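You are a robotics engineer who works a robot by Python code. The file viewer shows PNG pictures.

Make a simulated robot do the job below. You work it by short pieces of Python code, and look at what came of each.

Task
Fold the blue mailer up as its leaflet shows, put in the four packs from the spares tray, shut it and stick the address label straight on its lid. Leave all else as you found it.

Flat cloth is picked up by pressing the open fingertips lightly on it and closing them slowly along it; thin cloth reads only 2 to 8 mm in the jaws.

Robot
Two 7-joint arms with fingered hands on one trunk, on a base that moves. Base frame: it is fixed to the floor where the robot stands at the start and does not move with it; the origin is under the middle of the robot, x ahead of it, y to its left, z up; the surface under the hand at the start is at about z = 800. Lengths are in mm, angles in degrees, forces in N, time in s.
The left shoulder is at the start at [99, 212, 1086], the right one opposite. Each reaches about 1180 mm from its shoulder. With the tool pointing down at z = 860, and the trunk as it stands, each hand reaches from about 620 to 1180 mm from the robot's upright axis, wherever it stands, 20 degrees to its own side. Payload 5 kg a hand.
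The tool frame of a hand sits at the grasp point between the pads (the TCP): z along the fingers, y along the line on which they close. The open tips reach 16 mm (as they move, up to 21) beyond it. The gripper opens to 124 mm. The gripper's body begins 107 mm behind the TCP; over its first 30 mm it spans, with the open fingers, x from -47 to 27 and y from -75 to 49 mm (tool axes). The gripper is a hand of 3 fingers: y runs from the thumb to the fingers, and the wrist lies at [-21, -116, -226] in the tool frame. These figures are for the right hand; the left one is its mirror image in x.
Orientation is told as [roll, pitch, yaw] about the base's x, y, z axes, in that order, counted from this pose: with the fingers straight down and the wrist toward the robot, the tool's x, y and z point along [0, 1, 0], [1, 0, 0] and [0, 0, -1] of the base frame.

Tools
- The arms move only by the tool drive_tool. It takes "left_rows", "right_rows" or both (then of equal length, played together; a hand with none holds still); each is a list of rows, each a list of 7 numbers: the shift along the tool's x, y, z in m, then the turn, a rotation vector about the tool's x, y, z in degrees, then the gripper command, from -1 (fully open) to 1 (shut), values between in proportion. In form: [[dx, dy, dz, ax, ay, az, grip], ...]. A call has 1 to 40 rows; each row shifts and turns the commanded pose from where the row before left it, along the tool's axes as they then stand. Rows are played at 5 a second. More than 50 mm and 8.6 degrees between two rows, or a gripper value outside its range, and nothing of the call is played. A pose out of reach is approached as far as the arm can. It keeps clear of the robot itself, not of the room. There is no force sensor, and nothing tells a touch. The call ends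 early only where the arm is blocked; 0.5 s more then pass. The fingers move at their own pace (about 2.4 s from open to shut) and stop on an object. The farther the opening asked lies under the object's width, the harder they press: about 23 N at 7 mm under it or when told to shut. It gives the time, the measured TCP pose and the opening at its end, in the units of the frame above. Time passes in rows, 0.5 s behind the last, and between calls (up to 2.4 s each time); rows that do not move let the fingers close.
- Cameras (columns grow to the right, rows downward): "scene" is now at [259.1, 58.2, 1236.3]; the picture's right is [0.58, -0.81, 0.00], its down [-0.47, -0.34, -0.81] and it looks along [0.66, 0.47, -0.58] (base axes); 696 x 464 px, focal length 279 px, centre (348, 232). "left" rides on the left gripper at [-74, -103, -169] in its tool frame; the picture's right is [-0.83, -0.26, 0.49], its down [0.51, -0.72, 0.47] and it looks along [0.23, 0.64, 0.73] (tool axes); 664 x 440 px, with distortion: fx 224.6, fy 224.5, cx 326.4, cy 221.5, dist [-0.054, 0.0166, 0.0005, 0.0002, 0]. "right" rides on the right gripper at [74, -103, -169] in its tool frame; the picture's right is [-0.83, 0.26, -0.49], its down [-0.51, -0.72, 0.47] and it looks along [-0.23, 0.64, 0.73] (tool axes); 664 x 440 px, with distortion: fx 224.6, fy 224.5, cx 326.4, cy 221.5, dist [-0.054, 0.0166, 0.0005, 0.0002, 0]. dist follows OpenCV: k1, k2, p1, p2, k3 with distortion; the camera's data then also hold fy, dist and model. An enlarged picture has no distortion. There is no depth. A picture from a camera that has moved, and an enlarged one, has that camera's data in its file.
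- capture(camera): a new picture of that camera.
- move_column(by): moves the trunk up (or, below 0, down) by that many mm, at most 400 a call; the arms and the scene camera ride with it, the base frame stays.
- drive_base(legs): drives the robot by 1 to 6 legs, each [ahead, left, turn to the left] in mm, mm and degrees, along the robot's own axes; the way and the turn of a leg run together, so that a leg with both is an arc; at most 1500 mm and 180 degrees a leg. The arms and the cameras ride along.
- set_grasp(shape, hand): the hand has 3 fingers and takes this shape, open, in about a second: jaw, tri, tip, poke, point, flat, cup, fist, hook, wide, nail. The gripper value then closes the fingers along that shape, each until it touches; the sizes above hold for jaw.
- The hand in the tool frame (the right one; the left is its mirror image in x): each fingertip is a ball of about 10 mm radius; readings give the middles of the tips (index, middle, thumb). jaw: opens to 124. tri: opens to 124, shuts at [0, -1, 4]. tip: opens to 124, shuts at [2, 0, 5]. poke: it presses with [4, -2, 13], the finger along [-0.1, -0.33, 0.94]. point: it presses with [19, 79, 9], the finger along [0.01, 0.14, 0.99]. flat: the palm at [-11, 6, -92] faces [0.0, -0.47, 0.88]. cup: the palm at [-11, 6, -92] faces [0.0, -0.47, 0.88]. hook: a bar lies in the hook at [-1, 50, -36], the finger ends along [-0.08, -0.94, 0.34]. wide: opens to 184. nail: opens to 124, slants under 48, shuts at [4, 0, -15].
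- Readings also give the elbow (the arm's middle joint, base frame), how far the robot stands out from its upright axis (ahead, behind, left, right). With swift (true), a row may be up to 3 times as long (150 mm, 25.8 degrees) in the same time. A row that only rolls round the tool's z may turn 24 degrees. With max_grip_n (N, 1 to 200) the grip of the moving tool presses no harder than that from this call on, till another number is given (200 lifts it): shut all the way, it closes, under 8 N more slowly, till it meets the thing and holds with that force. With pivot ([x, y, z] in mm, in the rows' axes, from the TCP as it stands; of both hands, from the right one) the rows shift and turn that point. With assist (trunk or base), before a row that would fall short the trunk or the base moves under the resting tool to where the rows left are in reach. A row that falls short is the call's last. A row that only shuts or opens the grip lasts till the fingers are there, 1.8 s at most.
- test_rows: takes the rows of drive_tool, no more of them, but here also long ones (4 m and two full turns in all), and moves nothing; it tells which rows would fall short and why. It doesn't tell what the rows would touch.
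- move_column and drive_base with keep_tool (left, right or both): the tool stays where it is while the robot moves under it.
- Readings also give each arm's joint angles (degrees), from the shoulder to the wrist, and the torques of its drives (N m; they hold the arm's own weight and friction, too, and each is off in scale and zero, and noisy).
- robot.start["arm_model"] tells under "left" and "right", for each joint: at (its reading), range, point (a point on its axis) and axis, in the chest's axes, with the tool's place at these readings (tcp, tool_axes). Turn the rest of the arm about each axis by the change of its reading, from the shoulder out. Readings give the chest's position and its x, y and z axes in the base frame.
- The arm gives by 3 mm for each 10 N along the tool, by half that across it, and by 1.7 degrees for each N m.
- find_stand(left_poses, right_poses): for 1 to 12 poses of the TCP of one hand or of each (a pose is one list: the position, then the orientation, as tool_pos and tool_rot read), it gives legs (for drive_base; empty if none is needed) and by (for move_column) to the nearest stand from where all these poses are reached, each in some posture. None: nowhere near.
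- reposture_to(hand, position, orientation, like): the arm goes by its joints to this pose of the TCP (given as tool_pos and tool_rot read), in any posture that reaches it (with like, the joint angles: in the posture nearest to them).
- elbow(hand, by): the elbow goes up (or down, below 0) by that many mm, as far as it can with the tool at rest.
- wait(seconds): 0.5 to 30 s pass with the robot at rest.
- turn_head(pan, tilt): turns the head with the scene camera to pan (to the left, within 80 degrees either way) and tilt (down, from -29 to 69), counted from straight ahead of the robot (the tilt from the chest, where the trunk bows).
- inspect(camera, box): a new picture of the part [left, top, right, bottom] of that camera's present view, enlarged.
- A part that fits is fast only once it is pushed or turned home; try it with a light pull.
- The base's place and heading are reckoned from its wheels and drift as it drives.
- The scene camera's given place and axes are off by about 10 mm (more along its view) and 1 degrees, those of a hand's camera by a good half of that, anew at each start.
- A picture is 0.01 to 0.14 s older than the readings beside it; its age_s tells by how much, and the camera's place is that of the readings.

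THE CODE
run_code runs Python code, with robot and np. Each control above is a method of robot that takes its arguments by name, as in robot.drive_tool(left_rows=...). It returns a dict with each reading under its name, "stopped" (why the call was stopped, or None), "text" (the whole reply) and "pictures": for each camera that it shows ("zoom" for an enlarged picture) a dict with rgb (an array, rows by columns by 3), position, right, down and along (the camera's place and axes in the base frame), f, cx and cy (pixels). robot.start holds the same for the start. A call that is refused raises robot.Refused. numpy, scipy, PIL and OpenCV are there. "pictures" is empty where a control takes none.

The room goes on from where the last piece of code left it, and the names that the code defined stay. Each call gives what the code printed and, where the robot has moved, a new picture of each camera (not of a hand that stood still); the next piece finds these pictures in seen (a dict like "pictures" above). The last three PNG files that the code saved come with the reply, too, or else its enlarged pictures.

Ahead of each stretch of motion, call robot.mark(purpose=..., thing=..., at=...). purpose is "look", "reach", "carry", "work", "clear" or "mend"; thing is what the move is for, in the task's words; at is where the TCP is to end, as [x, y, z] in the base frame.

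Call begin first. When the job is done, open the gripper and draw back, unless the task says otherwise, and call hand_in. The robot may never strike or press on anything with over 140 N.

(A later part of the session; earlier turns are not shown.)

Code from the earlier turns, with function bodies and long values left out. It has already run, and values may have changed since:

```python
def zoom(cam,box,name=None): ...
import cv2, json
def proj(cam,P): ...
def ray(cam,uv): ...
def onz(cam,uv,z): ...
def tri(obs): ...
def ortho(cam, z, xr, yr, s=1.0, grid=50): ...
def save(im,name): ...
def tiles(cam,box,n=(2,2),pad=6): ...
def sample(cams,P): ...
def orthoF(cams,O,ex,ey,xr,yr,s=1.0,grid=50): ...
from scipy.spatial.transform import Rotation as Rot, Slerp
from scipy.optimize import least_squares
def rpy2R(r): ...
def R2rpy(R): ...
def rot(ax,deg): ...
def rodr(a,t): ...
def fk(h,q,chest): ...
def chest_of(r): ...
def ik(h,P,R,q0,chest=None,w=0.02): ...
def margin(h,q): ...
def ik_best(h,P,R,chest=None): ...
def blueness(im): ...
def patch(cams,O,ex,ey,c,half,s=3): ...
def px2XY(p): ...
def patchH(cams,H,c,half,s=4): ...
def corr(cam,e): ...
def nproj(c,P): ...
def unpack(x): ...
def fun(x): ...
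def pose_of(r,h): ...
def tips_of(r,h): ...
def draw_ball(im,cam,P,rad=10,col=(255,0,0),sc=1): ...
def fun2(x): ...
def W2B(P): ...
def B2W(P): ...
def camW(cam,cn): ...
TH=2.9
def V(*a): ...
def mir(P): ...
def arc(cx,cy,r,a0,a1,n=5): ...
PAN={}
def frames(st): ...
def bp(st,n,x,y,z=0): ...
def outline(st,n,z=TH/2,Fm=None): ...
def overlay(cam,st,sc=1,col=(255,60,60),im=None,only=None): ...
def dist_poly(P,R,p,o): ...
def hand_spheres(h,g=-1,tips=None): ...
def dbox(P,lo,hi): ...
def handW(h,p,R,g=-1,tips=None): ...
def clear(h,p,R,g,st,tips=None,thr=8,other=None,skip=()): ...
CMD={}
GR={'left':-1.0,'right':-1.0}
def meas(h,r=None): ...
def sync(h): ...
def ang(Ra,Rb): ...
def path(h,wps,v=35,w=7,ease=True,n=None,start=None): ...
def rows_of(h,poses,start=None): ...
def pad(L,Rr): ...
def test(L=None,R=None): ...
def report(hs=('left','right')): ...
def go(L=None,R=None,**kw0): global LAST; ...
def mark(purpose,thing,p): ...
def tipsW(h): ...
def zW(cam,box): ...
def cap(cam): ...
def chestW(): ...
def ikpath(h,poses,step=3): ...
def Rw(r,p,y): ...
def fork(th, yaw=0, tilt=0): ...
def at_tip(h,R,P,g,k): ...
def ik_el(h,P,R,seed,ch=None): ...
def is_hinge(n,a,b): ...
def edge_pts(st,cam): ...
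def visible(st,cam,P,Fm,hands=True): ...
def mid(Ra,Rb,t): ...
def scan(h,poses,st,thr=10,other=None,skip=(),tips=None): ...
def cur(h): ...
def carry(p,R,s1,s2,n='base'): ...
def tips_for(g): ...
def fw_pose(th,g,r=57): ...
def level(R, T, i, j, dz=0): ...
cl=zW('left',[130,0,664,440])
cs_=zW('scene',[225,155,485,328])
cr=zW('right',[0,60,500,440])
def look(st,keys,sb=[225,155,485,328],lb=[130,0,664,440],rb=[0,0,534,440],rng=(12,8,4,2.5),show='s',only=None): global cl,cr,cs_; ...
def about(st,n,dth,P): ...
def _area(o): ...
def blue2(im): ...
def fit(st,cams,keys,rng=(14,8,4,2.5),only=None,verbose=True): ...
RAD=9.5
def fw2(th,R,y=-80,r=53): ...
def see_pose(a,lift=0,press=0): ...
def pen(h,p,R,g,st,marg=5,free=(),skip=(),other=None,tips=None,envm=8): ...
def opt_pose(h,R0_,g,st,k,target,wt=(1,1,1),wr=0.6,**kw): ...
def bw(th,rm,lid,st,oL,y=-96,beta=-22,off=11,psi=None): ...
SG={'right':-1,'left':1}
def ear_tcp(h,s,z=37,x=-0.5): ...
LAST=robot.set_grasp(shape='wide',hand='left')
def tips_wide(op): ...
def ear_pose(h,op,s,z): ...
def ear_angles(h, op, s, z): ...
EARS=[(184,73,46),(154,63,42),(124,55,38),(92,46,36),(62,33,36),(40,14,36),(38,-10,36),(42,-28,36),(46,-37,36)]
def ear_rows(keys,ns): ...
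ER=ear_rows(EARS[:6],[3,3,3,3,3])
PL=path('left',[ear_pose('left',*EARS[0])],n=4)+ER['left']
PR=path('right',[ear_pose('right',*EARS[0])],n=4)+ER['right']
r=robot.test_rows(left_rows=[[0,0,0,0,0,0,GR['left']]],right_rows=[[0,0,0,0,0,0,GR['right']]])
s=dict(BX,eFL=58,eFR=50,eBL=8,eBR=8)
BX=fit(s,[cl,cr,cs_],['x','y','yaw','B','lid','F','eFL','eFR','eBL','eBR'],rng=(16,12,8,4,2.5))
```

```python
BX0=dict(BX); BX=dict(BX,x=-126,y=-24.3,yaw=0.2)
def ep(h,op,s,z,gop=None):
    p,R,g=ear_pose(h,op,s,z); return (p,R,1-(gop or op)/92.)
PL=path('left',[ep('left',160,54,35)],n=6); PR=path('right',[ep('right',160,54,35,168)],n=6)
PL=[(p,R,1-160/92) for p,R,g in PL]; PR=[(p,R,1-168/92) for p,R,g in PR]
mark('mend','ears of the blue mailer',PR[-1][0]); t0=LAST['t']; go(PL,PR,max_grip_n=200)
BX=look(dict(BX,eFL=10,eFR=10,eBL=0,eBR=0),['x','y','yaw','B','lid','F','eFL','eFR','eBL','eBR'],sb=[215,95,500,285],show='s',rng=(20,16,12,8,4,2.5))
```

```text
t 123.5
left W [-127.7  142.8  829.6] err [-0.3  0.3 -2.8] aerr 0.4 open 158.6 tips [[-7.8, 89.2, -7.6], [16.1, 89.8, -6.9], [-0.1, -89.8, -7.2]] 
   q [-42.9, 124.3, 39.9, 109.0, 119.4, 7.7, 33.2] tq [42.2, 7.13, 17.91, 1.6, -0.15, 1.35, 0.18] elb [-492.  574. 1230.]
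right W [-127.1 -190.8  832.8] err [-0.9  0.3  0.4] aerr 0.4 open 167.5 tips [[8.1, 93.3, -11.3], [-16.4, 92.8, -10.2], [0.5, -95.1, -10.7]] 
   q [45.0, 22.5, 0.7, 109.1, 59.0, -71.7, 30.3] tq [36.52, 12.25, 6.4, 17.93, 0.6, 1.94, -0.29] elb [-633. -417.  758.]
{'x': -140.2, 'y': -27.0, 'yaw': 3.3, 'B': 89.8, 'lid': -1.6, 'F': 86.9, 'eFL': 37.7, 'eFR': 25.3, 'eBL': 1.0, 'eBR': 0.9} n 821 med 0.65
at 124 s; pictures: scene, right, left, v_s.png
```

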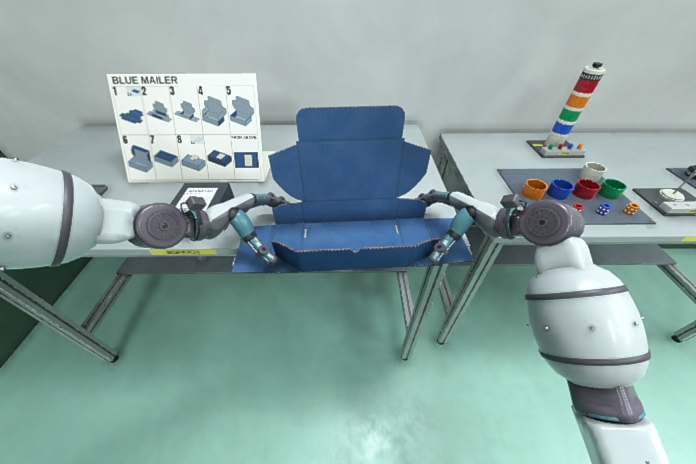

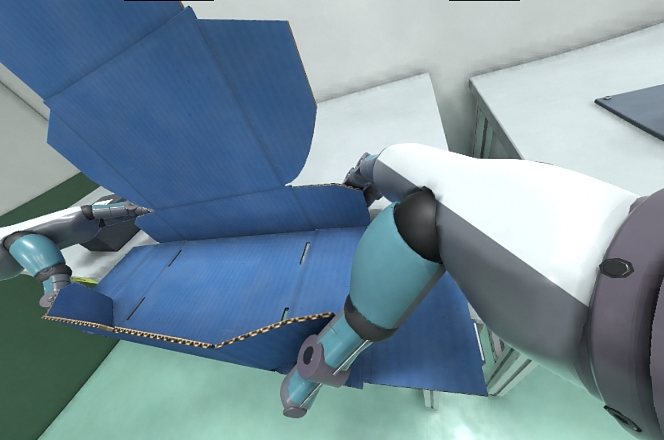

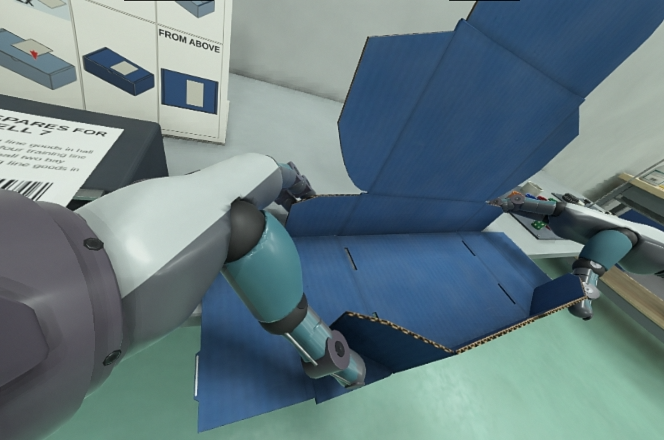

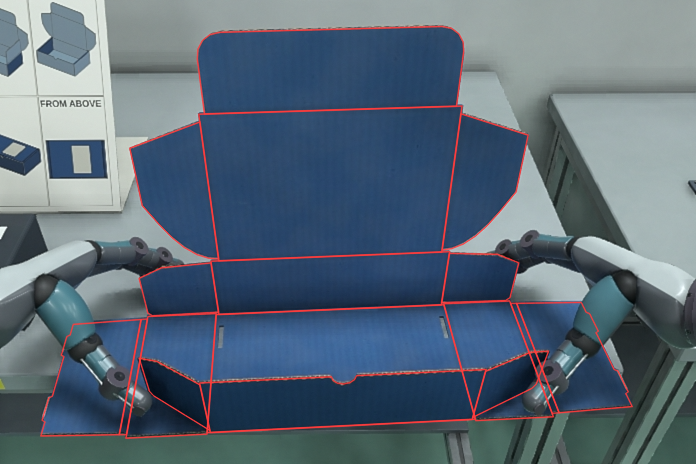

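```python
BXn=dict(BX); BX=dict(BX,x=-120,y=-25.5,yaw=1.5)
RE={'right':rot('z',BX['yaw'])@Rw(50,0,0),'left':rot('z',BX['yaw'])@Rw(-50,0,0)}
PL=path('left',[ep('left',140,54,36)],n=3,ease=False); PR=path('right',[ep('right',140,54,35)],n=3,ease=False)
g=1-120/92
PL=[(p,R,g) for p,R,_ in PL]; PR=[(p,R,g) for p,R,_ in PR]
mark('work','ears of the blue mailer',PR[-1][0]); go(PL+PL[-1:]*2,PR+PR[-1:]*2,max_grip_n=200)
BX=look(dict(BXn,eFL=45,eFR=35,eBL=10,eBR=10),['x','y','yaw','B','lid','F','eFL','eFR','eBL','eBR'],sb=[215,95,500,285],show='s',rng=(20,16,12,8,4,2.5))
def nowtips():
    r=robot.test_rows(left_rows=[[0,0,0,0,0,0,GR['left']]],right_rows=[[0,0,0,0,0,0,GR['right']]]); import re
    for h in ('left','right'):
        m=re.search(h+r' fingertips.*?: (\[\[.*\]\])',r['text']); p,R=pose_of(LAST,h); print(h,((np.array(json.loads(m.group(1)))-p)@R).round().tolist())
nowtips()
```

```text
t 125.0
left W [-126.1  147.3  834.9] err [-0.8  0.5 -3.2] aerr 0.3 open 115.9 tips [[-7.8, 65.6, 4.9], [16.2, 68.2, 5.4], [-0.3, -69.2, 3.0]] 
   q [-40.3, 125.1, 36.9, 109.6, 121.9, 9.4, 32.8] tq [43.3, 8.12, 17.67, 1.06, -0.12, 1.24, 0.25] elb [-491.  570. 1247.]
right W [-116.4 -197.6  836.7] err [-0.1  0.2 -0.4] aerr 0.4 open 132.7 tips [[8.0, 72.9, 1.2], [-14.8, 67.2, 4.9], [0.2, -66.0, 1.9]] 
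   q [46.9, 23.1, 0.5, 106.6, 61.1, -72.4, 28.5] tq [38.86, 10.26, 7.16, 16.94, 0.81, 2.13, -0.4] elb [-619. -421.  764.]
{'x': -147.8, 'y': -23.4, 'yaw': 2.5, 'B': 92.9, 'lid': -0.5, 'F': 89.5, 'eFL': 56.8, 'eFR': 58.3, 'eBL': 1.5, 'eBR': 15.3} n 590 med 0.68
left [[-9.0, 69.0, 5.0], [15.0, 69.0, 5.0], [-1.0, -70.0, 3.0]]
right [[9.0, 58.0, 5.0], [-14.0, 50.0, 4.0], [0.0, -56.0, 3.0]]
at 127 s; pictures: scene, right, left, v_s.png
```

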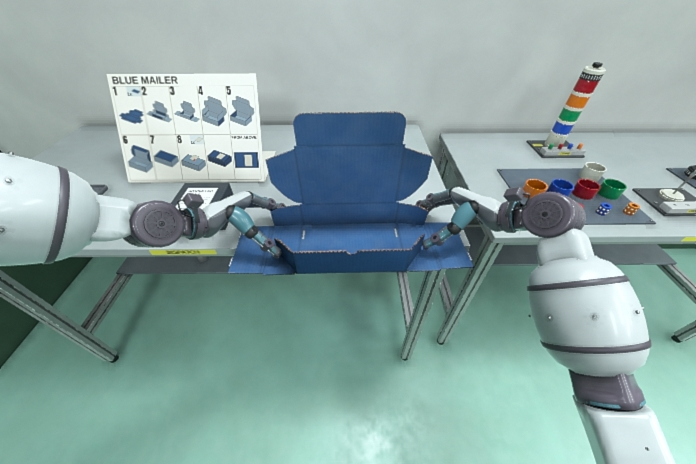

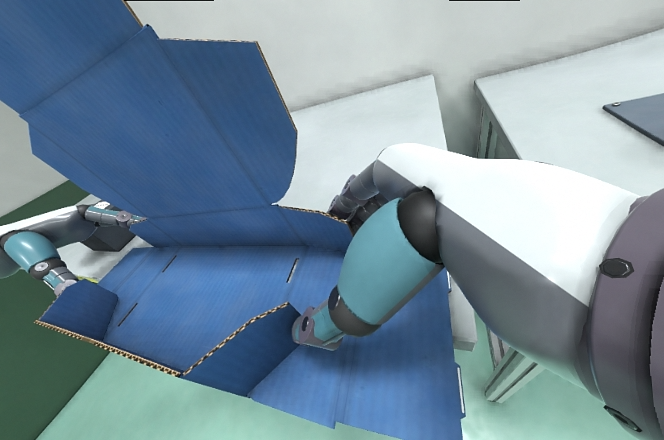

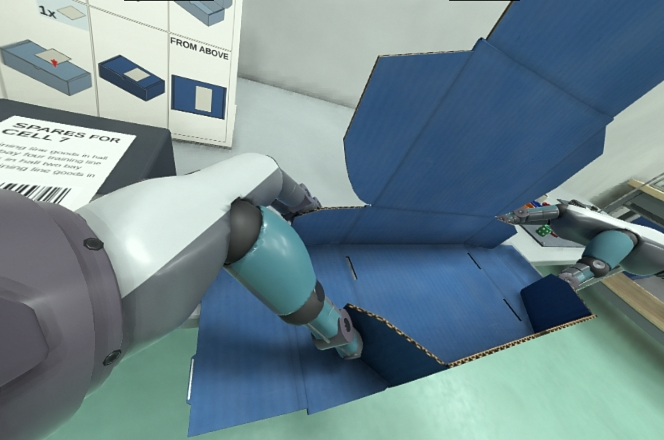

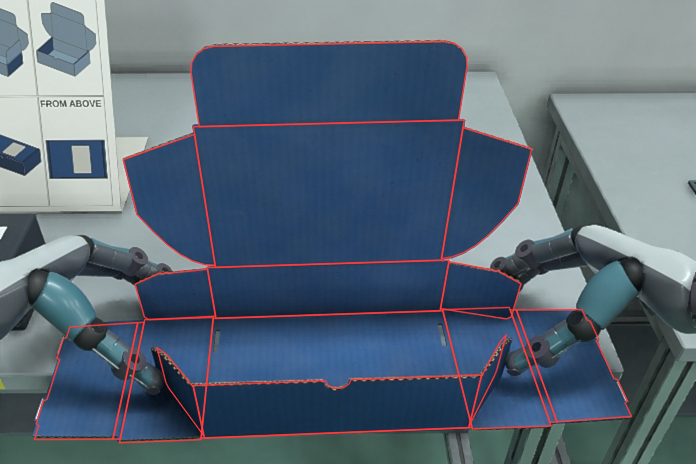

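```python
def gw(op): return 1-op/92.
def tw(h,op): return tips_wide(op)*([-1,1,1] if h=='left' else 1)
SHAPE={'left':'wide','right':'wide'}
_hs=hand_spheres
def hand_spheres(h,g=-1,tips=None):
    if tips is None and SHAPE[h]=='wide': tips=tw(h,92*(1-g))
    return _hs(h,g,tips)
BXo=dict(BX,B=88,F=86,eFL=30,eFR=35,eBL=0,eBR=3,x=-146)
pL0,RL0=CMD['left']; pR0,RR0=CMD['right']
TH_=tw('left',100)
RH5=rot('z',-6)@level(rot('y',-20)@Rw(0,0,-90),TH_,2,0,0.5)
pIn=bp(BXo,'base',30,92,TH/2+RAD+8)-RH5@TH_[2]
PLo=path('left',[(pL0+V(2,14,0),RL0,gw(160))],n=3,ease=False); PLo=[(p,R,gw(160)) for p,R,g in PLo]+[(PLo[-1][0],RL0,gw(160))]
PL=PLo+path('left',[(pL0+V(-10,45,45),mid(RL0,RH5,0.1),gw(140)),(pL0+V(-25,10,112),mid(RL0,RH5,0.45),gw(100)),(pIn+V(-8,8,85),mid(RL0,RH5,0.9),gw(100)),(pIn,RH5,gw(100))],v=26,w=7.5,start=PLo[-1])
PR=[(pR0+V(-4,-3,0)*t,RR0,gw(150)) for t in (0.4,0.8,1)]
scan('left',PL[3:],BXo,9); ikpath('left',PL,3); test(PL,PR)
print(pIn+TH_@RH5.T)
```

```text
left 0 ['thb-eFL:3.1']
left 1 ['thbtip-eFL:8.7']
left 5 ['idxtip-flL:0.5']
left 6 ['mid-flL:-0.8']
left 7 ['mid-flL:-3.3']
left 8 ['mid-flL:2.8']
left 20 ['thbtip-base:6.5']
0 [-41. 124.  38. 109. 121.   9.  33.] e 0.0 m 23 elb [-497.  575. 1242.]
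3 [-42. 122.  40. 109. 119.   7.  33.] e 0.0 m 24 elb [-507.  583. 1232.]
6 [-51. 112.  59. 110. 118.  -9.  18.] e 0.0 m 15 elb [-569.  623. 1191.]
9 [-52. 111.  69. 110. 121. -21.  -2.] e 0.0 m 14 elb [-573.  624. 1191.]
12 [-52. 115.  74. 110. 120. -28. -17.] e 0.0 m 14 elb [-548.  612. 1197.]
15 [-52. 122.  75. 110. 115. -31. -28.] e 0.0 m 14 elb [-495.  577. 1205.]
18 [-51. 132.  74. 108. 108. -33. -37.] e 0.0 m 15 elb [-436.  526. 1214.]
21 [-55. 136.  72. 105. 103. -32. -48.] e 0.0 m 11 elb [-408.  497. 1193.]
23 [-57. 137.  71. 104. 101. -31. -51.] e 0.0 m 9 elb [-403.  490. 1179.]
every row is in reach
left fingertips at the last pose, as now bent (base frame): [[591.0, 73.0, 820.0], [613.0, 76.0, 828.0], [581.0, 213.0, 821.0]]
right fingertips at the last pose, as now bent (base frame): [[697.0, -38.0, 840.0], [693.0, -55.0, 823.0], [588.0, -73.0, 835.0]]
[[-140.67  -48.74  822.17]
 [-116.93  -51.01  829.73]
 [-120.04   69.82  822.67]]
at 127 s; pictures: scene
```

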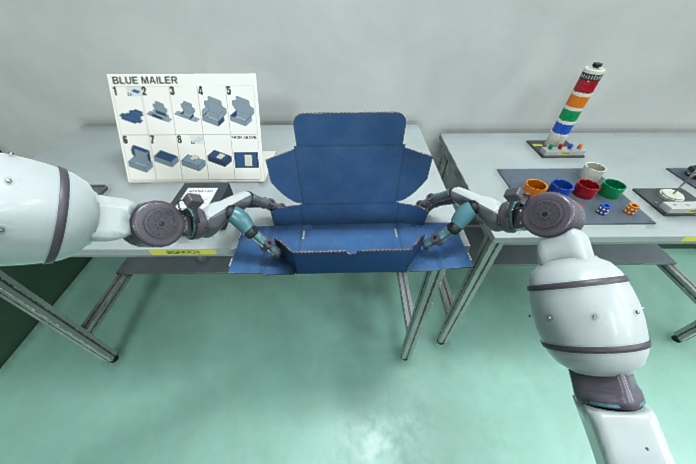

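```python
PL=PLo+path('left',[(pL0+V(-2,52,26),mid(RL0,RH5,0.03),gw(150)),(pL0+V(-45,52,75),mid(RL0,RH5,0.2),gw(115)),(pL0+V(-48,-15,112),mid(RL0,RH5,0.55),gw(100)),(pIn+V(-10,8,80),mid(RL0,RH5,0.92),gw(100)),(pIn,RH5,gw(100))],v=26,w=7.5,start=PLo[-1])
scan('left',PL[3:],BXo,12); print(len(PL))
```

```text
left 0 ['thb-eFL:3.1']
left 1 ['thbtip-eFL:9.9']
left 21 ['thbtip-table:9.4', 'thbtip-base:6.5']
25
at 127 s; pictures: none, as the robot has not moved
```

```python
mark('mend','blue mailer',PL[-1][0]); go(PL[:4],PR)
BX=look(BXo,['x','y','yaw','B','lid','F','eFL','eFR','eBL','eBR'],sb=[215,95,500,285],show='',rng=(20,16,12,8,4,2.5))
scan('left',PL[4:],BX,6)
if abs(BX['x']-BXo['x'])<8 and abs(BX['yaw']-2.5)<3:
    go(PL[4:])
    BX=look(BX,['x','y','yaw','B','lid','F','eFL','eFR','eBL','eBR'],sb=[215,95,500,285],show='s',rng=(20,16,12,8,4,2.5))
```

```text
t 128.5
left W [-122.6  160.3  835.1] err [ 0.7 -0.4 -3. ] aerr 0.3 open 159.5 tips [[-8.6, 88.8, -7.6], [16.3, 89.6, -6.7], [0.0, -90.4, -8.9]] 
   q [-42.6, 122.2, 40.6, 108.6, 118.4, 6.3, 33.9] tq [42.15, 7.73, 17.86, 0.98, -0.09, 1.46, 0.13] elb [-508.  583. 1228.]
right W [-120.2 -201.5  837.3] err [ 0.  -0.7  0.2] aerr 0.4 open 150.1 tips [[9.5, 84.2, -4.1], [-15.7, 85.3, -3.4], [0.5, -86.2, -4.5]] 
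   q [46.4, 23.4, 1.0, 107.2, 61.5, -72.5, 28.6] tq [40.55, 13.01, 6.03, 18.22, 0.64, 1.79, -0.16] elb [-626. -424.  765.]
{'x': -148.9, 'y': -21.6, 'yaw': 1.5, 'B': 89.7, 'lid': -1.1, 'F': 88.0, 'eFL': 38.0, 'eFR': 34.0, 'eBL': 1.3, 'eBR': 1.3} n 809 med 0.71
t 133.2
left W [-128.5   11.1  825.7] err [-1.   0.7 -2. ] aerr 0.4 open 101.8 tips [[-8.1, 59.7, 5.5], [15.9, 59.7, 4.8], [0.1, -60.9, 4.3]] 
   q [-55.6, 137.9, 69.0, 104.0, 102.7, -29.9, -50.8] tq [51.06, 1.68, 20.55, 1.68, 0.35, 1.11, 0.38] elb [-400.  488. 1187.]
{'x': -149.4, 'y': -21.5, 'yaw': 1.5, 'B': 90.5, 'lid': -2.2, 'F': 88.1, 'eFL': 38.1, 'eFR': 32.9, 'eBL': -1.6, 'eBR': 2.3} n 567 med 0.62
at 133 s; pictures: scene, right, left, v_s.png
```

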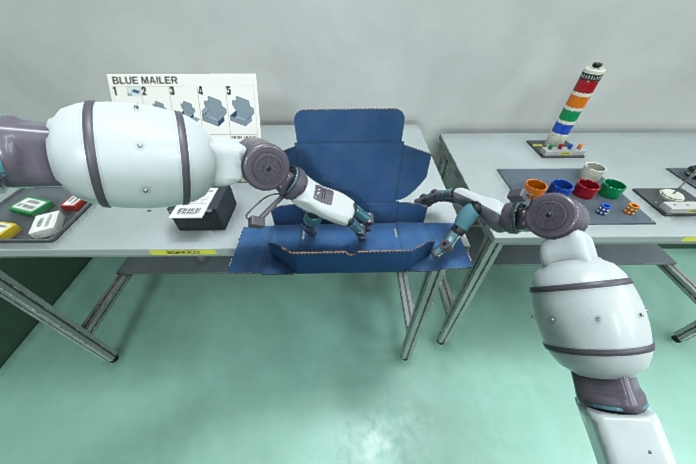

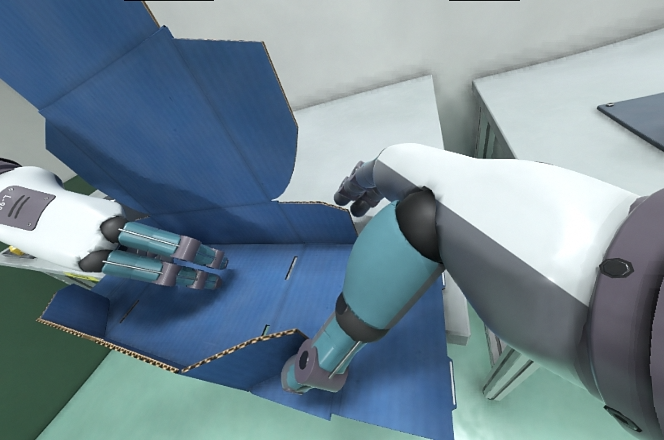

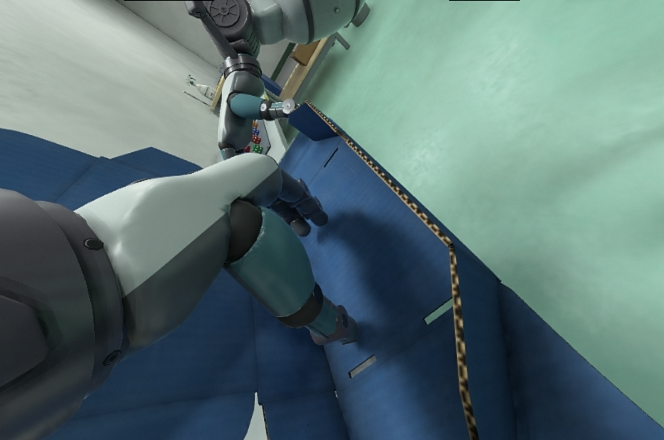

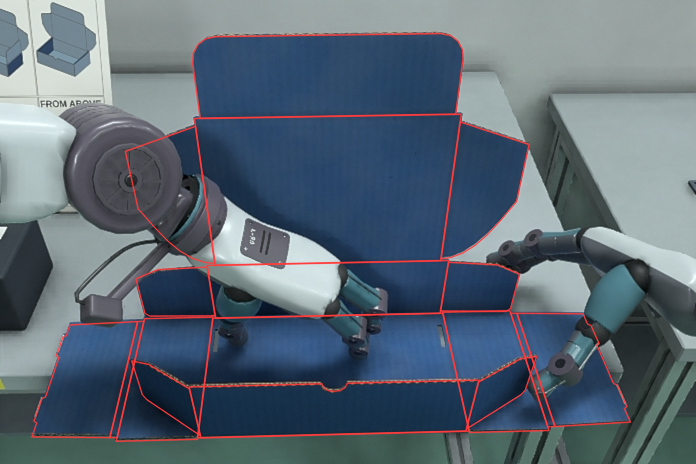

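```python
B2=dict(BX,x=-120.4,y=-22.5,yaw=0,B=88.5,lid=-1,F=86.5,eBL=0,eBR=0)
pL0,_=CMD['left']
def slide_to(h,p,R,g,st,pn,d,tips=None):
    for t in np.arange(0,120,0.5):
        P,r_,N=handW(h,p+d*t,R,g,tips)
        dd=dist_poly(P,*frames(st)[pn],PAN[pn][3])-(r_-1)
        if dd.min()<0: return p+d*t,N[dd.argmin()]
pE,who=slide_to('left',pL0,RH5,gw(100),B2,'B',V(1,0,0)); print(pE-pL0,who,clear('left',pE,RH5,gw(100),B2,thr=14))
pH5=pE+V(-8,0,-8-5)
PL=path('left',[(pE+V(1,0,0),RH5,gw(100))],v=10)+[(pE+V(-5,0,-3),RH5,gw(100)),(pH5+V(0,0,4),RH5,gw(100)),(pH5,RH5,gw(100))]
BXs=BX; BX=B2; RE['right']=Rw(58,0,0)
PR=path('right',[ep('right',184,66,36)],n=7); PR=[(p,R,-1.0) for p,R,g in PR]
print(clear('right',*PR[-1],B2,thr=14))
mark('mend','blue mailer',PL[-1][0]); go(PL,PR); print(tipsW('left'))
BX=look(B2,['x','y','yaw','B','lid','F','eFL','eFR','eBL','eBR'],sb=[215,95,500,285],show='s',rng=(20,16,12,8,4,2.5))
```

```text
[65.5  0.   0. ] midtip ['thbtip-table:9.4', 'thbtip-base:6.5', 'midtip-B:-1.0']
['midtip-table:12.8', 'idx-eBR:-4.8']
t 136.9
left W [-69.   10.5 819.6] err [0.9 0.1 4.9] aerr 0.3 open 98.0 tips [[-8.1, 59.7, 5.5], [15.9, 59.7, 4.8], [0.8, -61.9, 2.9]] 
   q [-57.1, 141.8, 70.6, 93.8, 112.5, -32.0, -62.0] tq [42.82, 2.94, 12.84, 1.25, 0.36, -0.15, 0.65] elb [-378.  459. 1174.]
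right W [-120.9 -190.8  830.8] err [0.3 0.2 2.2] aerr 0.2 open 183.3 tips [[8.7, 101.1, -19.3], [-16.0, 102.0, -18.1], [-0.1, -103.4, -17.7]] 
   q [44.5, 20.3, 3.3, 105.6, 65.3, -69.6, 27.6] tq [38.47, 10.23, 6.94, 19.9, 1.03, 1.66, -0.46] elb [-638. -400.  749.]
[[-80.75 -48.59 813.56]
 [-58.49 -50.55 822.34]
 [-61.15  71.76 815.2 ]]
{'x': -122.1, 'y': -20.2, 'yaw': -0.1, 'B': 84.8, 'lid': 0.0, 'F': 87.1, 'eFL': 36.8, 'eFR': 33.2, 'eBL': 0.6, 'eBR': 3.1} n 665 med 0.66
at 137 s; pictures: scene, right, left, v_s.png
```

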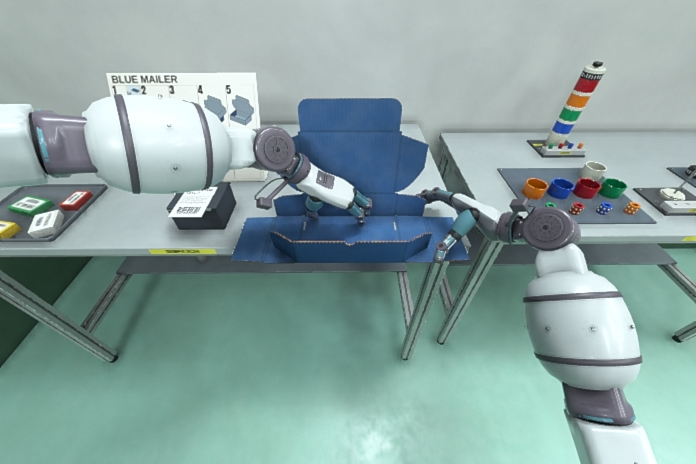

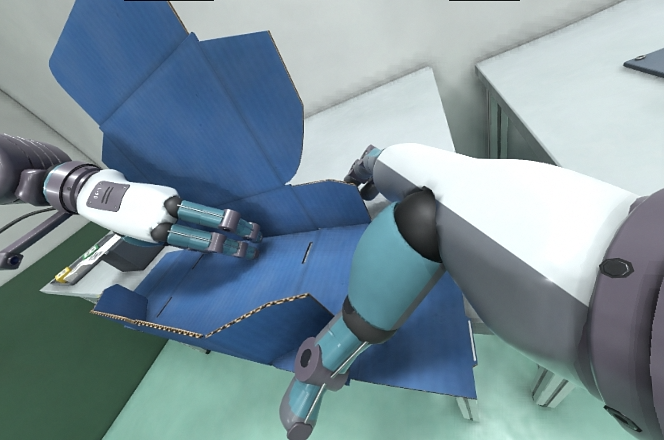

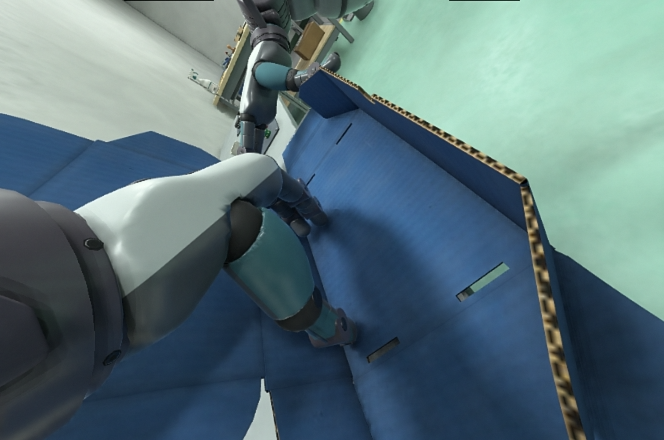

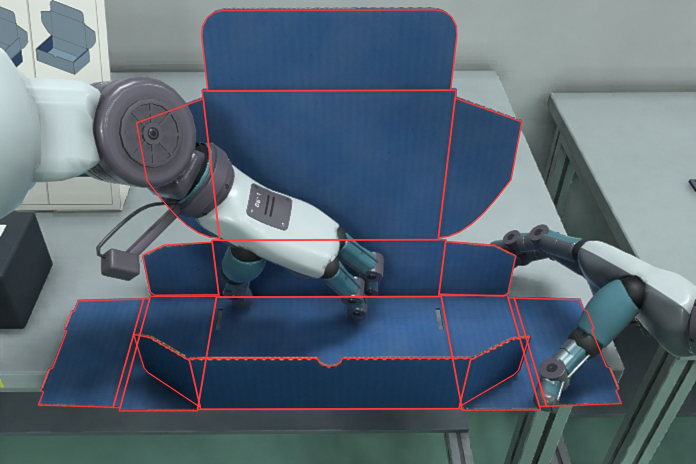

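```python
KE=['x','y','yaw','B','lid','F','eFL','eFR','eBL','eBR']
PR=[(ep('right',op,s,z)[0],RE['right'],gw(g)) for op,s,z,g in [(168,64,35,160),(152,61,34,140),(136,57,33,122),(120,53,33,105),(105,49,33,95),(95,46,33,95)]]
mark('work','ears of the blue mailer',PR[-1][0]); go(R=PR+PR[-1:]*2); nowtips()
BX=look(dict(BX,eFR=45,eBR=40),KE,sb=[215,95,500,285],show='s',rng=(20,16,12,8,4,2.5))
```

```text
t 139.1
right W [-123.  -189.   838.4] err [ 0.2  0.4 -0.2] aerr 0.2 open 138.9 tips [[9.7, 88.6, -8.6], [-15.4, 79.2, 1.4], [0.0, -66.8, 2.5]] 
   q [44.7, 20.6, 3.3, 106.7, 65.1, -70.0, 28.7] tq [38.05, 11.15, 6.5, 18.0, 1.1, 1.7, -0.34] elb [-636. -402.  748.]
left [[-14.0, 60.0, 11.0], [12.0, 60.0, 11.0], [-4.0, -61.0, 10.0]]
right [[10.0, 89.0, -9.0], [-15.0, 79.0, 0.0], [0.0, -64.0, 4.0]]
{'x': -122.1, 'y': -19.8, 'yaw': -0.1, 'B': 86.4, 'lid': -0.4, 'F': 87.5, 'eFL': 37.7, 'eFR': 32.9, 'eBL': -0.2, 'eBR': 13.2} n 601 med 0.72
at 139 s; pictures: scene, right, v_s.png
```

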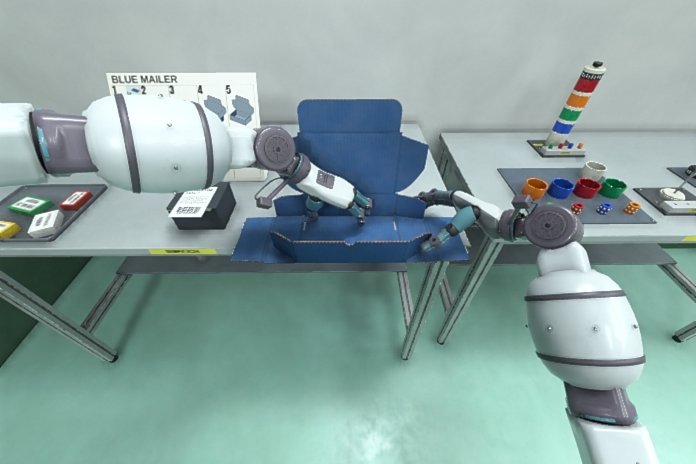

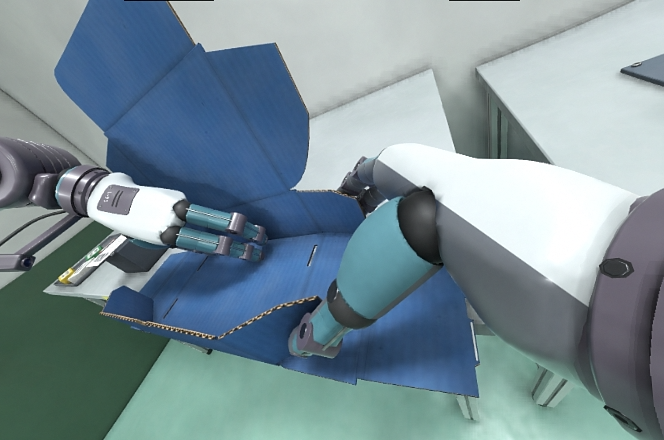

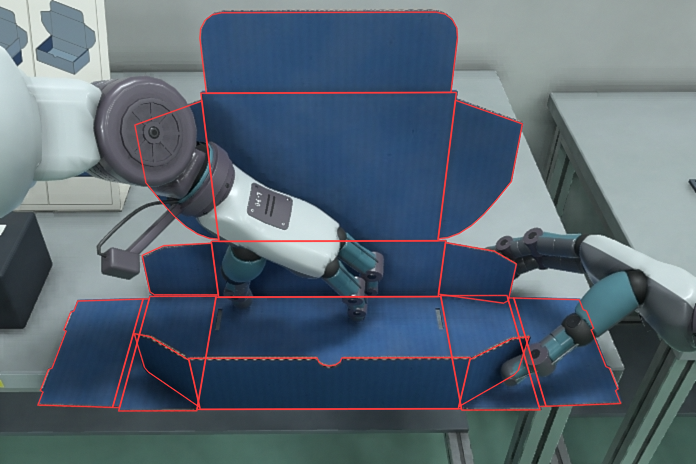

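```python
go(R=[(CMD['right'][0],CMD['right'][1],gw(80))]); nowtips()
BX=look(dict(BX,eFR=45,eBR=30),KE,sb=[215,95,500,285],show='s',rng=(20,16,12,8,4,2.5))
```

```text
t 140.6
right W [-123.3 -189.1  838.6] err [-0.1  0.4  0. ] aerr 0.2 open 142.0 tips [[9.7, 88.6, -8.6], [-15.4, 79.2, 1.4], [0.8, -64.6, 3.6]] 
   q [44.7, 20.6, 3.3, 106.7, 65.1, -70.0, 28.8] tq [38.39, 11.7, 6.7, 18.45, 1.03, 1.63, -0.32] elb [-636. -402.  748.]
left [[-12.0, 57.0, 10.0], [10.0, 55.0, 11.0], [-2.0, -59.0, 9.0]]
right [[9.0, 89.0, -9.0], [-16.0, 79.0, 0.0], [0.0, -63.0, 4.0]]
{'x': -122.3, 'y': -20.0, 'yaw': -0.1, 'B': 86.6, 'lid': -0.8, 'F': 87.5, 'eFL': 37.4, 'eFR': 32.9, 'eBL': 0.0, 'eBR': 14.1} n 611 med 0.76
at 141 s; pictures: scene, v_s.png
```

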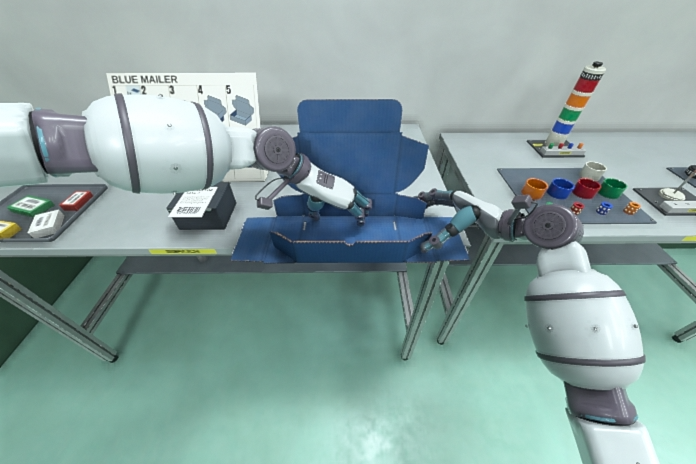

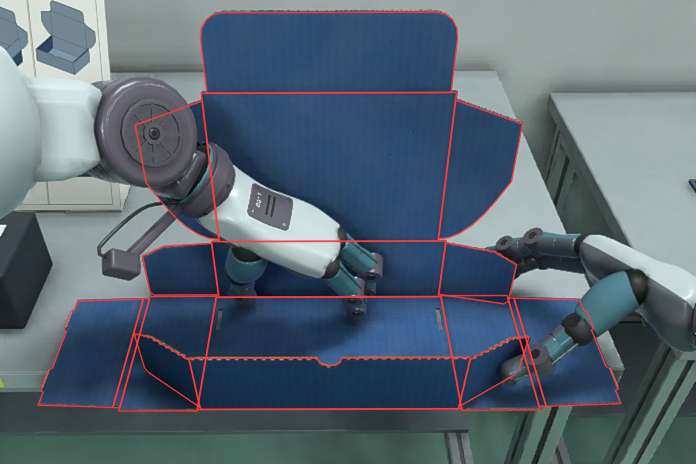

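```python
p0,Rr0=CMD['right']
PR=[(p0+V(2,6,0),Rr0,gw(66)),(p0+V(3,12,0),Rr0,gw(66)),(p0+V(3,12,0),Rr0,gw(66))]
go(R=PR); nowtips()
BX=look(dict(BX,eFR=60,eBR=45),KE,sb=[215,95,500,285],show='s',rng=(25,20,16,12,8,4,2.5))
```

```text
t 141.8
right W [-119.7 -178.2  838.7] err [ 0.5 -0.7  0.1] aerr 0.3 open 140.8 tips [[8.6, 72.4, -2.0], [-16.5, 69.6, 2.5], [0.7, -49.5, 5.2]] 
   q [45.2, 19.9, 2.3, 106.6, 64.0, -69.6, 29.4] tq [39.01, 9.52, 5.77, 20.29, 1.15, 1.54, -0.21] elb [-632. -398.  748.]
left [[-12.0, 57.0, 12.0], [12.0, 58.0, 11.0], [-2.0, -59.0, 9.0]]
right [[9.0, 75.0, -2.0], [-15.0, 70.0, 2.0], [-0.0, -56.0, 5.0]]
{'x': -121.9, 'y': -20.3, 'yaw': 0.0, 'B': 91.5, 'lid': 0.1, 'F': 88.1, 'eFL': 37.4, 'eFR': 52.4, 'eBL': 2.1, 'eBR': 28.6} n 616 med 0.56
at 143 s; pictures: scene, right, v_s.png
```

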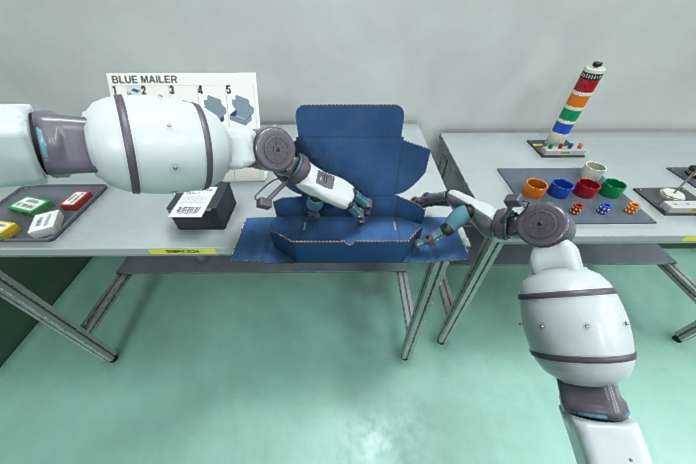

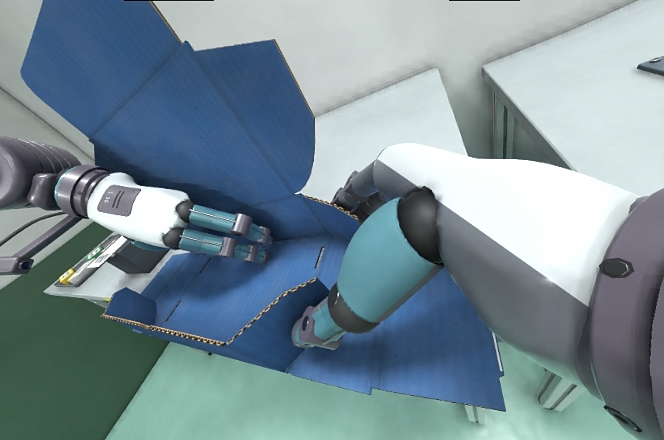

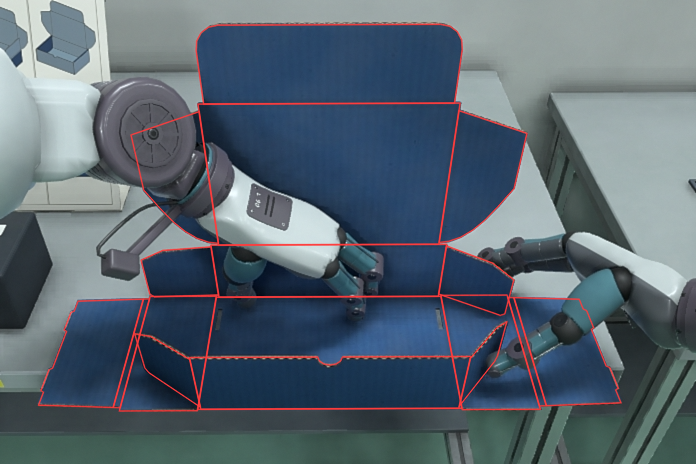

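```python
def tipsH(h,g): return tw(h,92*(1-g)) if SHAPE[h]=='wide' else tips_for(g)*([-1,1,1] if h=='left' else 1)
def opt_pose(h,R0_,g,st,k,target,wt=(1,1,1),wr=0.6,**kw):
    T=tipsH(h,g)
    def dec(x):
        R=Rot.from_rotvec(np.radians(x[3:])).as_matrix()@R0_; return target+x[:3]-R@T[k],R
    def f(x):
        p,R=dec(x); return np.r_[x[:3]*wt,wr*x[3:],1.5*pen(h,p,R,g,st,**kw)]
    s=least_squares(f,np.zeros(6),max_nfev=25); p,R=dec(s.x)
    return (p,R,g),s.x
def turned(h,a,st,n,hi=170,lo=-10,parts=None):
    P,r_,N=handW(h,*a); r_=r_-1
    for an in range(hi,lo,-1):
        s=dict(st); s[n]=an; d=dist_poly(P,*frames(s)[n],PAN[n][3])-r_
        if d.min()<0: return an,N[d.argmin()]
    return None
def ear_plan(h,st,other,which,angs,gE,oth_ear,roll=56,yaws=None):
    sg=SG[h]; sd=h[0].upper(); out=[]
    for i,al in enumerate(angs):
        s=dict(st); n='e'+which+sd; s[n]=al; s['e'+('F' if which=='B' else 'B')+sd]=oth_ear
        R=rot('z',st['yaw']-sg*yaws[i])@Rw(-sg*roll,0,0)
        if which=='B': k=0; tg=bp(s,n,78.7+43,sg*(120.3+55),-10.5); fr_=[('idx',n),('mid',n)]
        else: k=2; tg=bp(s,n,-78.7-34,sg*(120.3+57),-11.5); fr_=[('thb',n)]
        a,x=opt_pose(h,R,gE,s,k,tg,free=fr_,other=other,marg=3,envm=5)
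        out.append(a); print(which,al,x.round(0),turned(h,a,s,n),clear(h,*a,s,thr=5,other=other))
    return out
gE=gw(122); BS=dict(BX,B=88,lid=0,F=87)
oL=handW('left',*meas('left'),tips=LAST['left_fingertips'])
EB=ear_plan('right',BS,oL,'B',[50,75,100,120,140],gE,36,yaws=[14,22,26,28,28])
EF=ear_plan('right',BS,oL,'F',[35,60,85,105,122,140],gE,90,yaws=[0,-12,-20,-24,-26,-26])
```

```text
B 50 [0. 0. 0. 0. 0. 0.] (49, np.str_('idxtip')) ['idxtip-eBR:-1.0']
B 75 [0. 0. 0. 0. 0. 0.] (74, np.str_('idxtip')) ['idxtip-eBR:-1.0']
B 100 [0. 0. 0. 0. 0. 0.] (99, np.str_('idxtip')) ['idxtip-eBR:-0.9']
B 120 [0. 0. 0. 0. 0. 0.] (119, np.str_('idxtip')) ['idxtip-eBR:-0.9']
B 140 [-3. -2.  0. -1.  1. -3.] (136, np.str_('idxtip')) ['mid-eBR:1.3', 'thb-eFR:2.4']
F 35 [-1. -1. -0.  0. -0. -1.] (33, np.str_('thbtip')) ['thbtip-eFR:0.0']
F 60 [0. 0. 0. 0. 0. 0.] (59, np.str_('thbtip')) ['thbtip-eFR:-1.0']
F 85 [0. 0. 0. 0. 0. 0.] (84, np.str_('thbtip')) ['thbtip-eFR:-0.9']
F 105 [0. 0. 0. 0. 0. 0.] (104, np.str_('thbtip')) ['thbtip-eFR:-0.9']
F 122 [0. 0. 0. 0. 0. 0.] (121, np.str_('thbtip')) ['thbtip-eFR:-0.9']
F 140 [0. 0. 0. 0. 0. 0.] (139, np.str_('thbtip')) ['thbtip-eFR:-0.9']
at 143 s; pictures: none, as the robot has not moved
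```

```python
gE=gw(132)
EB=ear_plan('right',BS,oL,'B',[50,75,100,120,140],gE,36,yaws=[14,22,26,28,28])
PR=cur('right'); PR=[(PR[0][0],PR[0][1],gE)]
PR=path('right',[(a[0],a[1],gE) for a in EB],v=12,w=5,start=PR[0]); print(len(PR))
mark('work','right rear ear of the blue mailer',PR[-1][0]); go(R=PR)
BX=look(dict(BX,eFR=36,eBR=130),KE,sb=[215,95,500,285],show='sl',rng=(20,16,12,8,4,2.5))
```

```text
B 50 [0. 0. 0. 0. 0. 0.] (49, np.str_('idxtip')) ['idxtip-eBR:-1.0']
B 75 [0. 0. 0. 0. 0. 0.] (74, np.str_('idxtip')) ['idxtip-eBR:-1.0']
B 100 [0. 0. 0. 0. 0. 0.] (99, np.str_('idxtip')) ['idxtip-eBR:-1.0']
B 120 [0. 0. 0. 0. 0. 0.] (119, np.str_('idxtip')) ['idxtip-eBR:-0.9']
B 140 [-2. -1.  0. -1.  0. -3.] (137, np.str_('idxtip')) ['mid-eBR:1.1']
12
t 145.5
right W [-154.4 -143.9  844.3] err [-1.  -0.4  2. ] aerr 0.2 open 137.1 tips [[8.8, 82.6, -2.6], [-15.1, 76.0, 1.6], [-0.2, -75.4, 0.4]] 
   q [52.6, 22.6, -4.1, 98.2, 79.7, -82.4, 14.2] tq [42.32, 8.38, 6.6, 17.75, 0.88, 1.38, -0.24] elb [-581. -412.  780.]
{'x': -121.6, 'y': -19.9, 'yaw': -0.2, 'B': 80.1, 'lid': -2.1, 'F': 87.5, 'eFL': 36.6, 'eFR': 34.4, 'eBL': 5.9, 'eBR': 140.7} n 524 med 0.56
at 146 s; pictures: scene, right, v_l.png, v_s.png
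```

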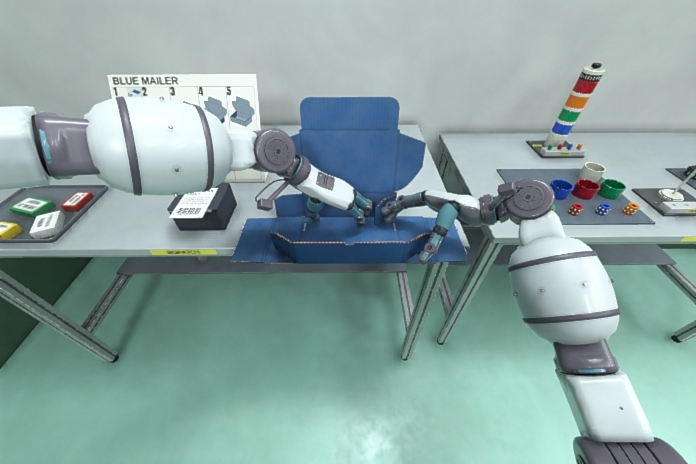

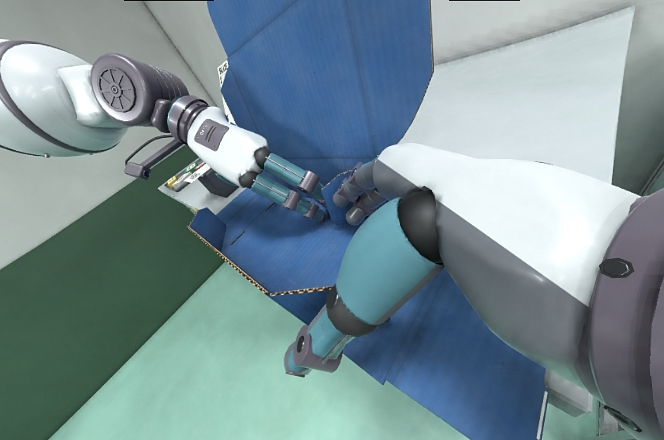

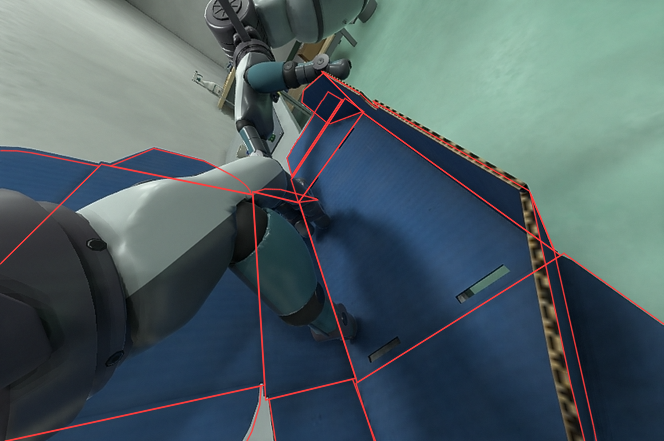

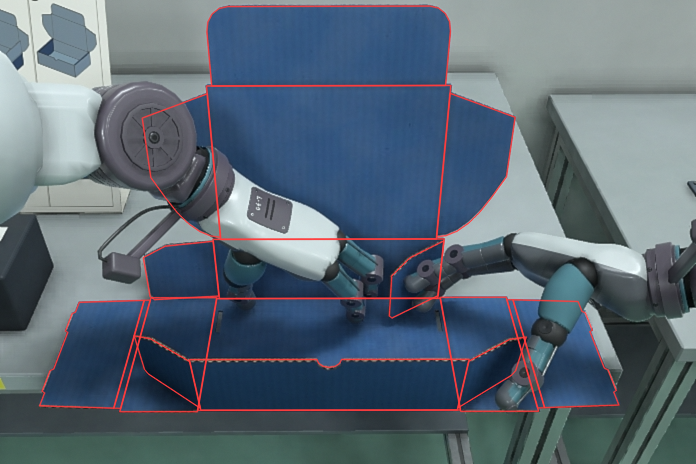

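```python
BS=dict(BX,B=87,lid=0,eBR=92,eFR=35,eBL=0)
EF=ear_plan('right',BS,oL,'F',[35,60,85,105,122,139],gE,92,yaws=[2,-10,-19,-24,-26,-26])
a=EB[2]; w1=(a[0]+V(2,-22,0),a[1],gE)
PR=path('right',[w1,(EF[0][0]+V(-4,-3,0),EF[0][1],gE)],v=14,w=6,ease=False)
scan('right',PR,BS,4,other=cur('left'))
PR2=path('right',EF[1:],v=12,w=5,start=PR[-1])
mark('work','right front ear of the blue mailer',PR2[-1][0]); go(R=PR+PR2)
BX=look(dict(BX,eFR=135,eBR=92,B=87),KE,sb=[215,95,500,285],show='sl',rng=(20,16,12,8,4,2.5))
```

```text
F 35 [-1. -1. -0.  1. -1. -2.] (33, np.str_('thb')) ['thb-eFR:0.8']
F 60 [0. 0. 0. 0. 0. 0.] (59, np.str_('thbtip')) ['thbtip-eFR:-1.0']
F 85 [0. 0. 0. 0. 0. 0.] (84, np.str_('thbtip')) ['thbtip-eFR:-1.0']
F 105 [0. 0. 0. 0. 0. 0.] (104, np.str_('thbtip')) ['thbtip-eFR:-0.9']
F 122 [0. 0. 0. 0. 0. 0.] (121, np.str_('thbtip')) ['thbtip-eFR:-1.0']
F 139 [0. 0. 0. 0. 0. 0.] (138, np.str_('thbtip')) ['thbtip-eFR:-0.9']
right 0 ['mid-eBR:-10.9']
right 1 ['idx-eBR:-10.5']
right 2 ['idxtip-eBR:-5.6']
t 150.1
right W [ -87.  -138.   841.2] err [0.8 0.1 1.5] aerr 0.4 open 133.3 tips [[9.3, 75.4, 1.4], [-15.1, 76.0, 1.6], [0.9, -75.5, 0.2]] 
   q [41.8, 13.7, -5.4, 116.0, 25.9, -61.1, 60.3] tq [34.91, 6.34, 4.53, 17.8, 0.18, 1.95, -0.54] elb [-654. -342.  729.]
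{'x': -121.8, 'y': -19.4, 'yaw': -0.2, 'B': 78.4, 'lid': -0.2, 'F': 83.3, 'eFL': 37.2, 'eFR': 138.2, 'eBL': 4.5, 'eBR': 94.8} n 529 med 0.65
at 150 s; pictures: scene, right, v_l.png, v_s.png
```

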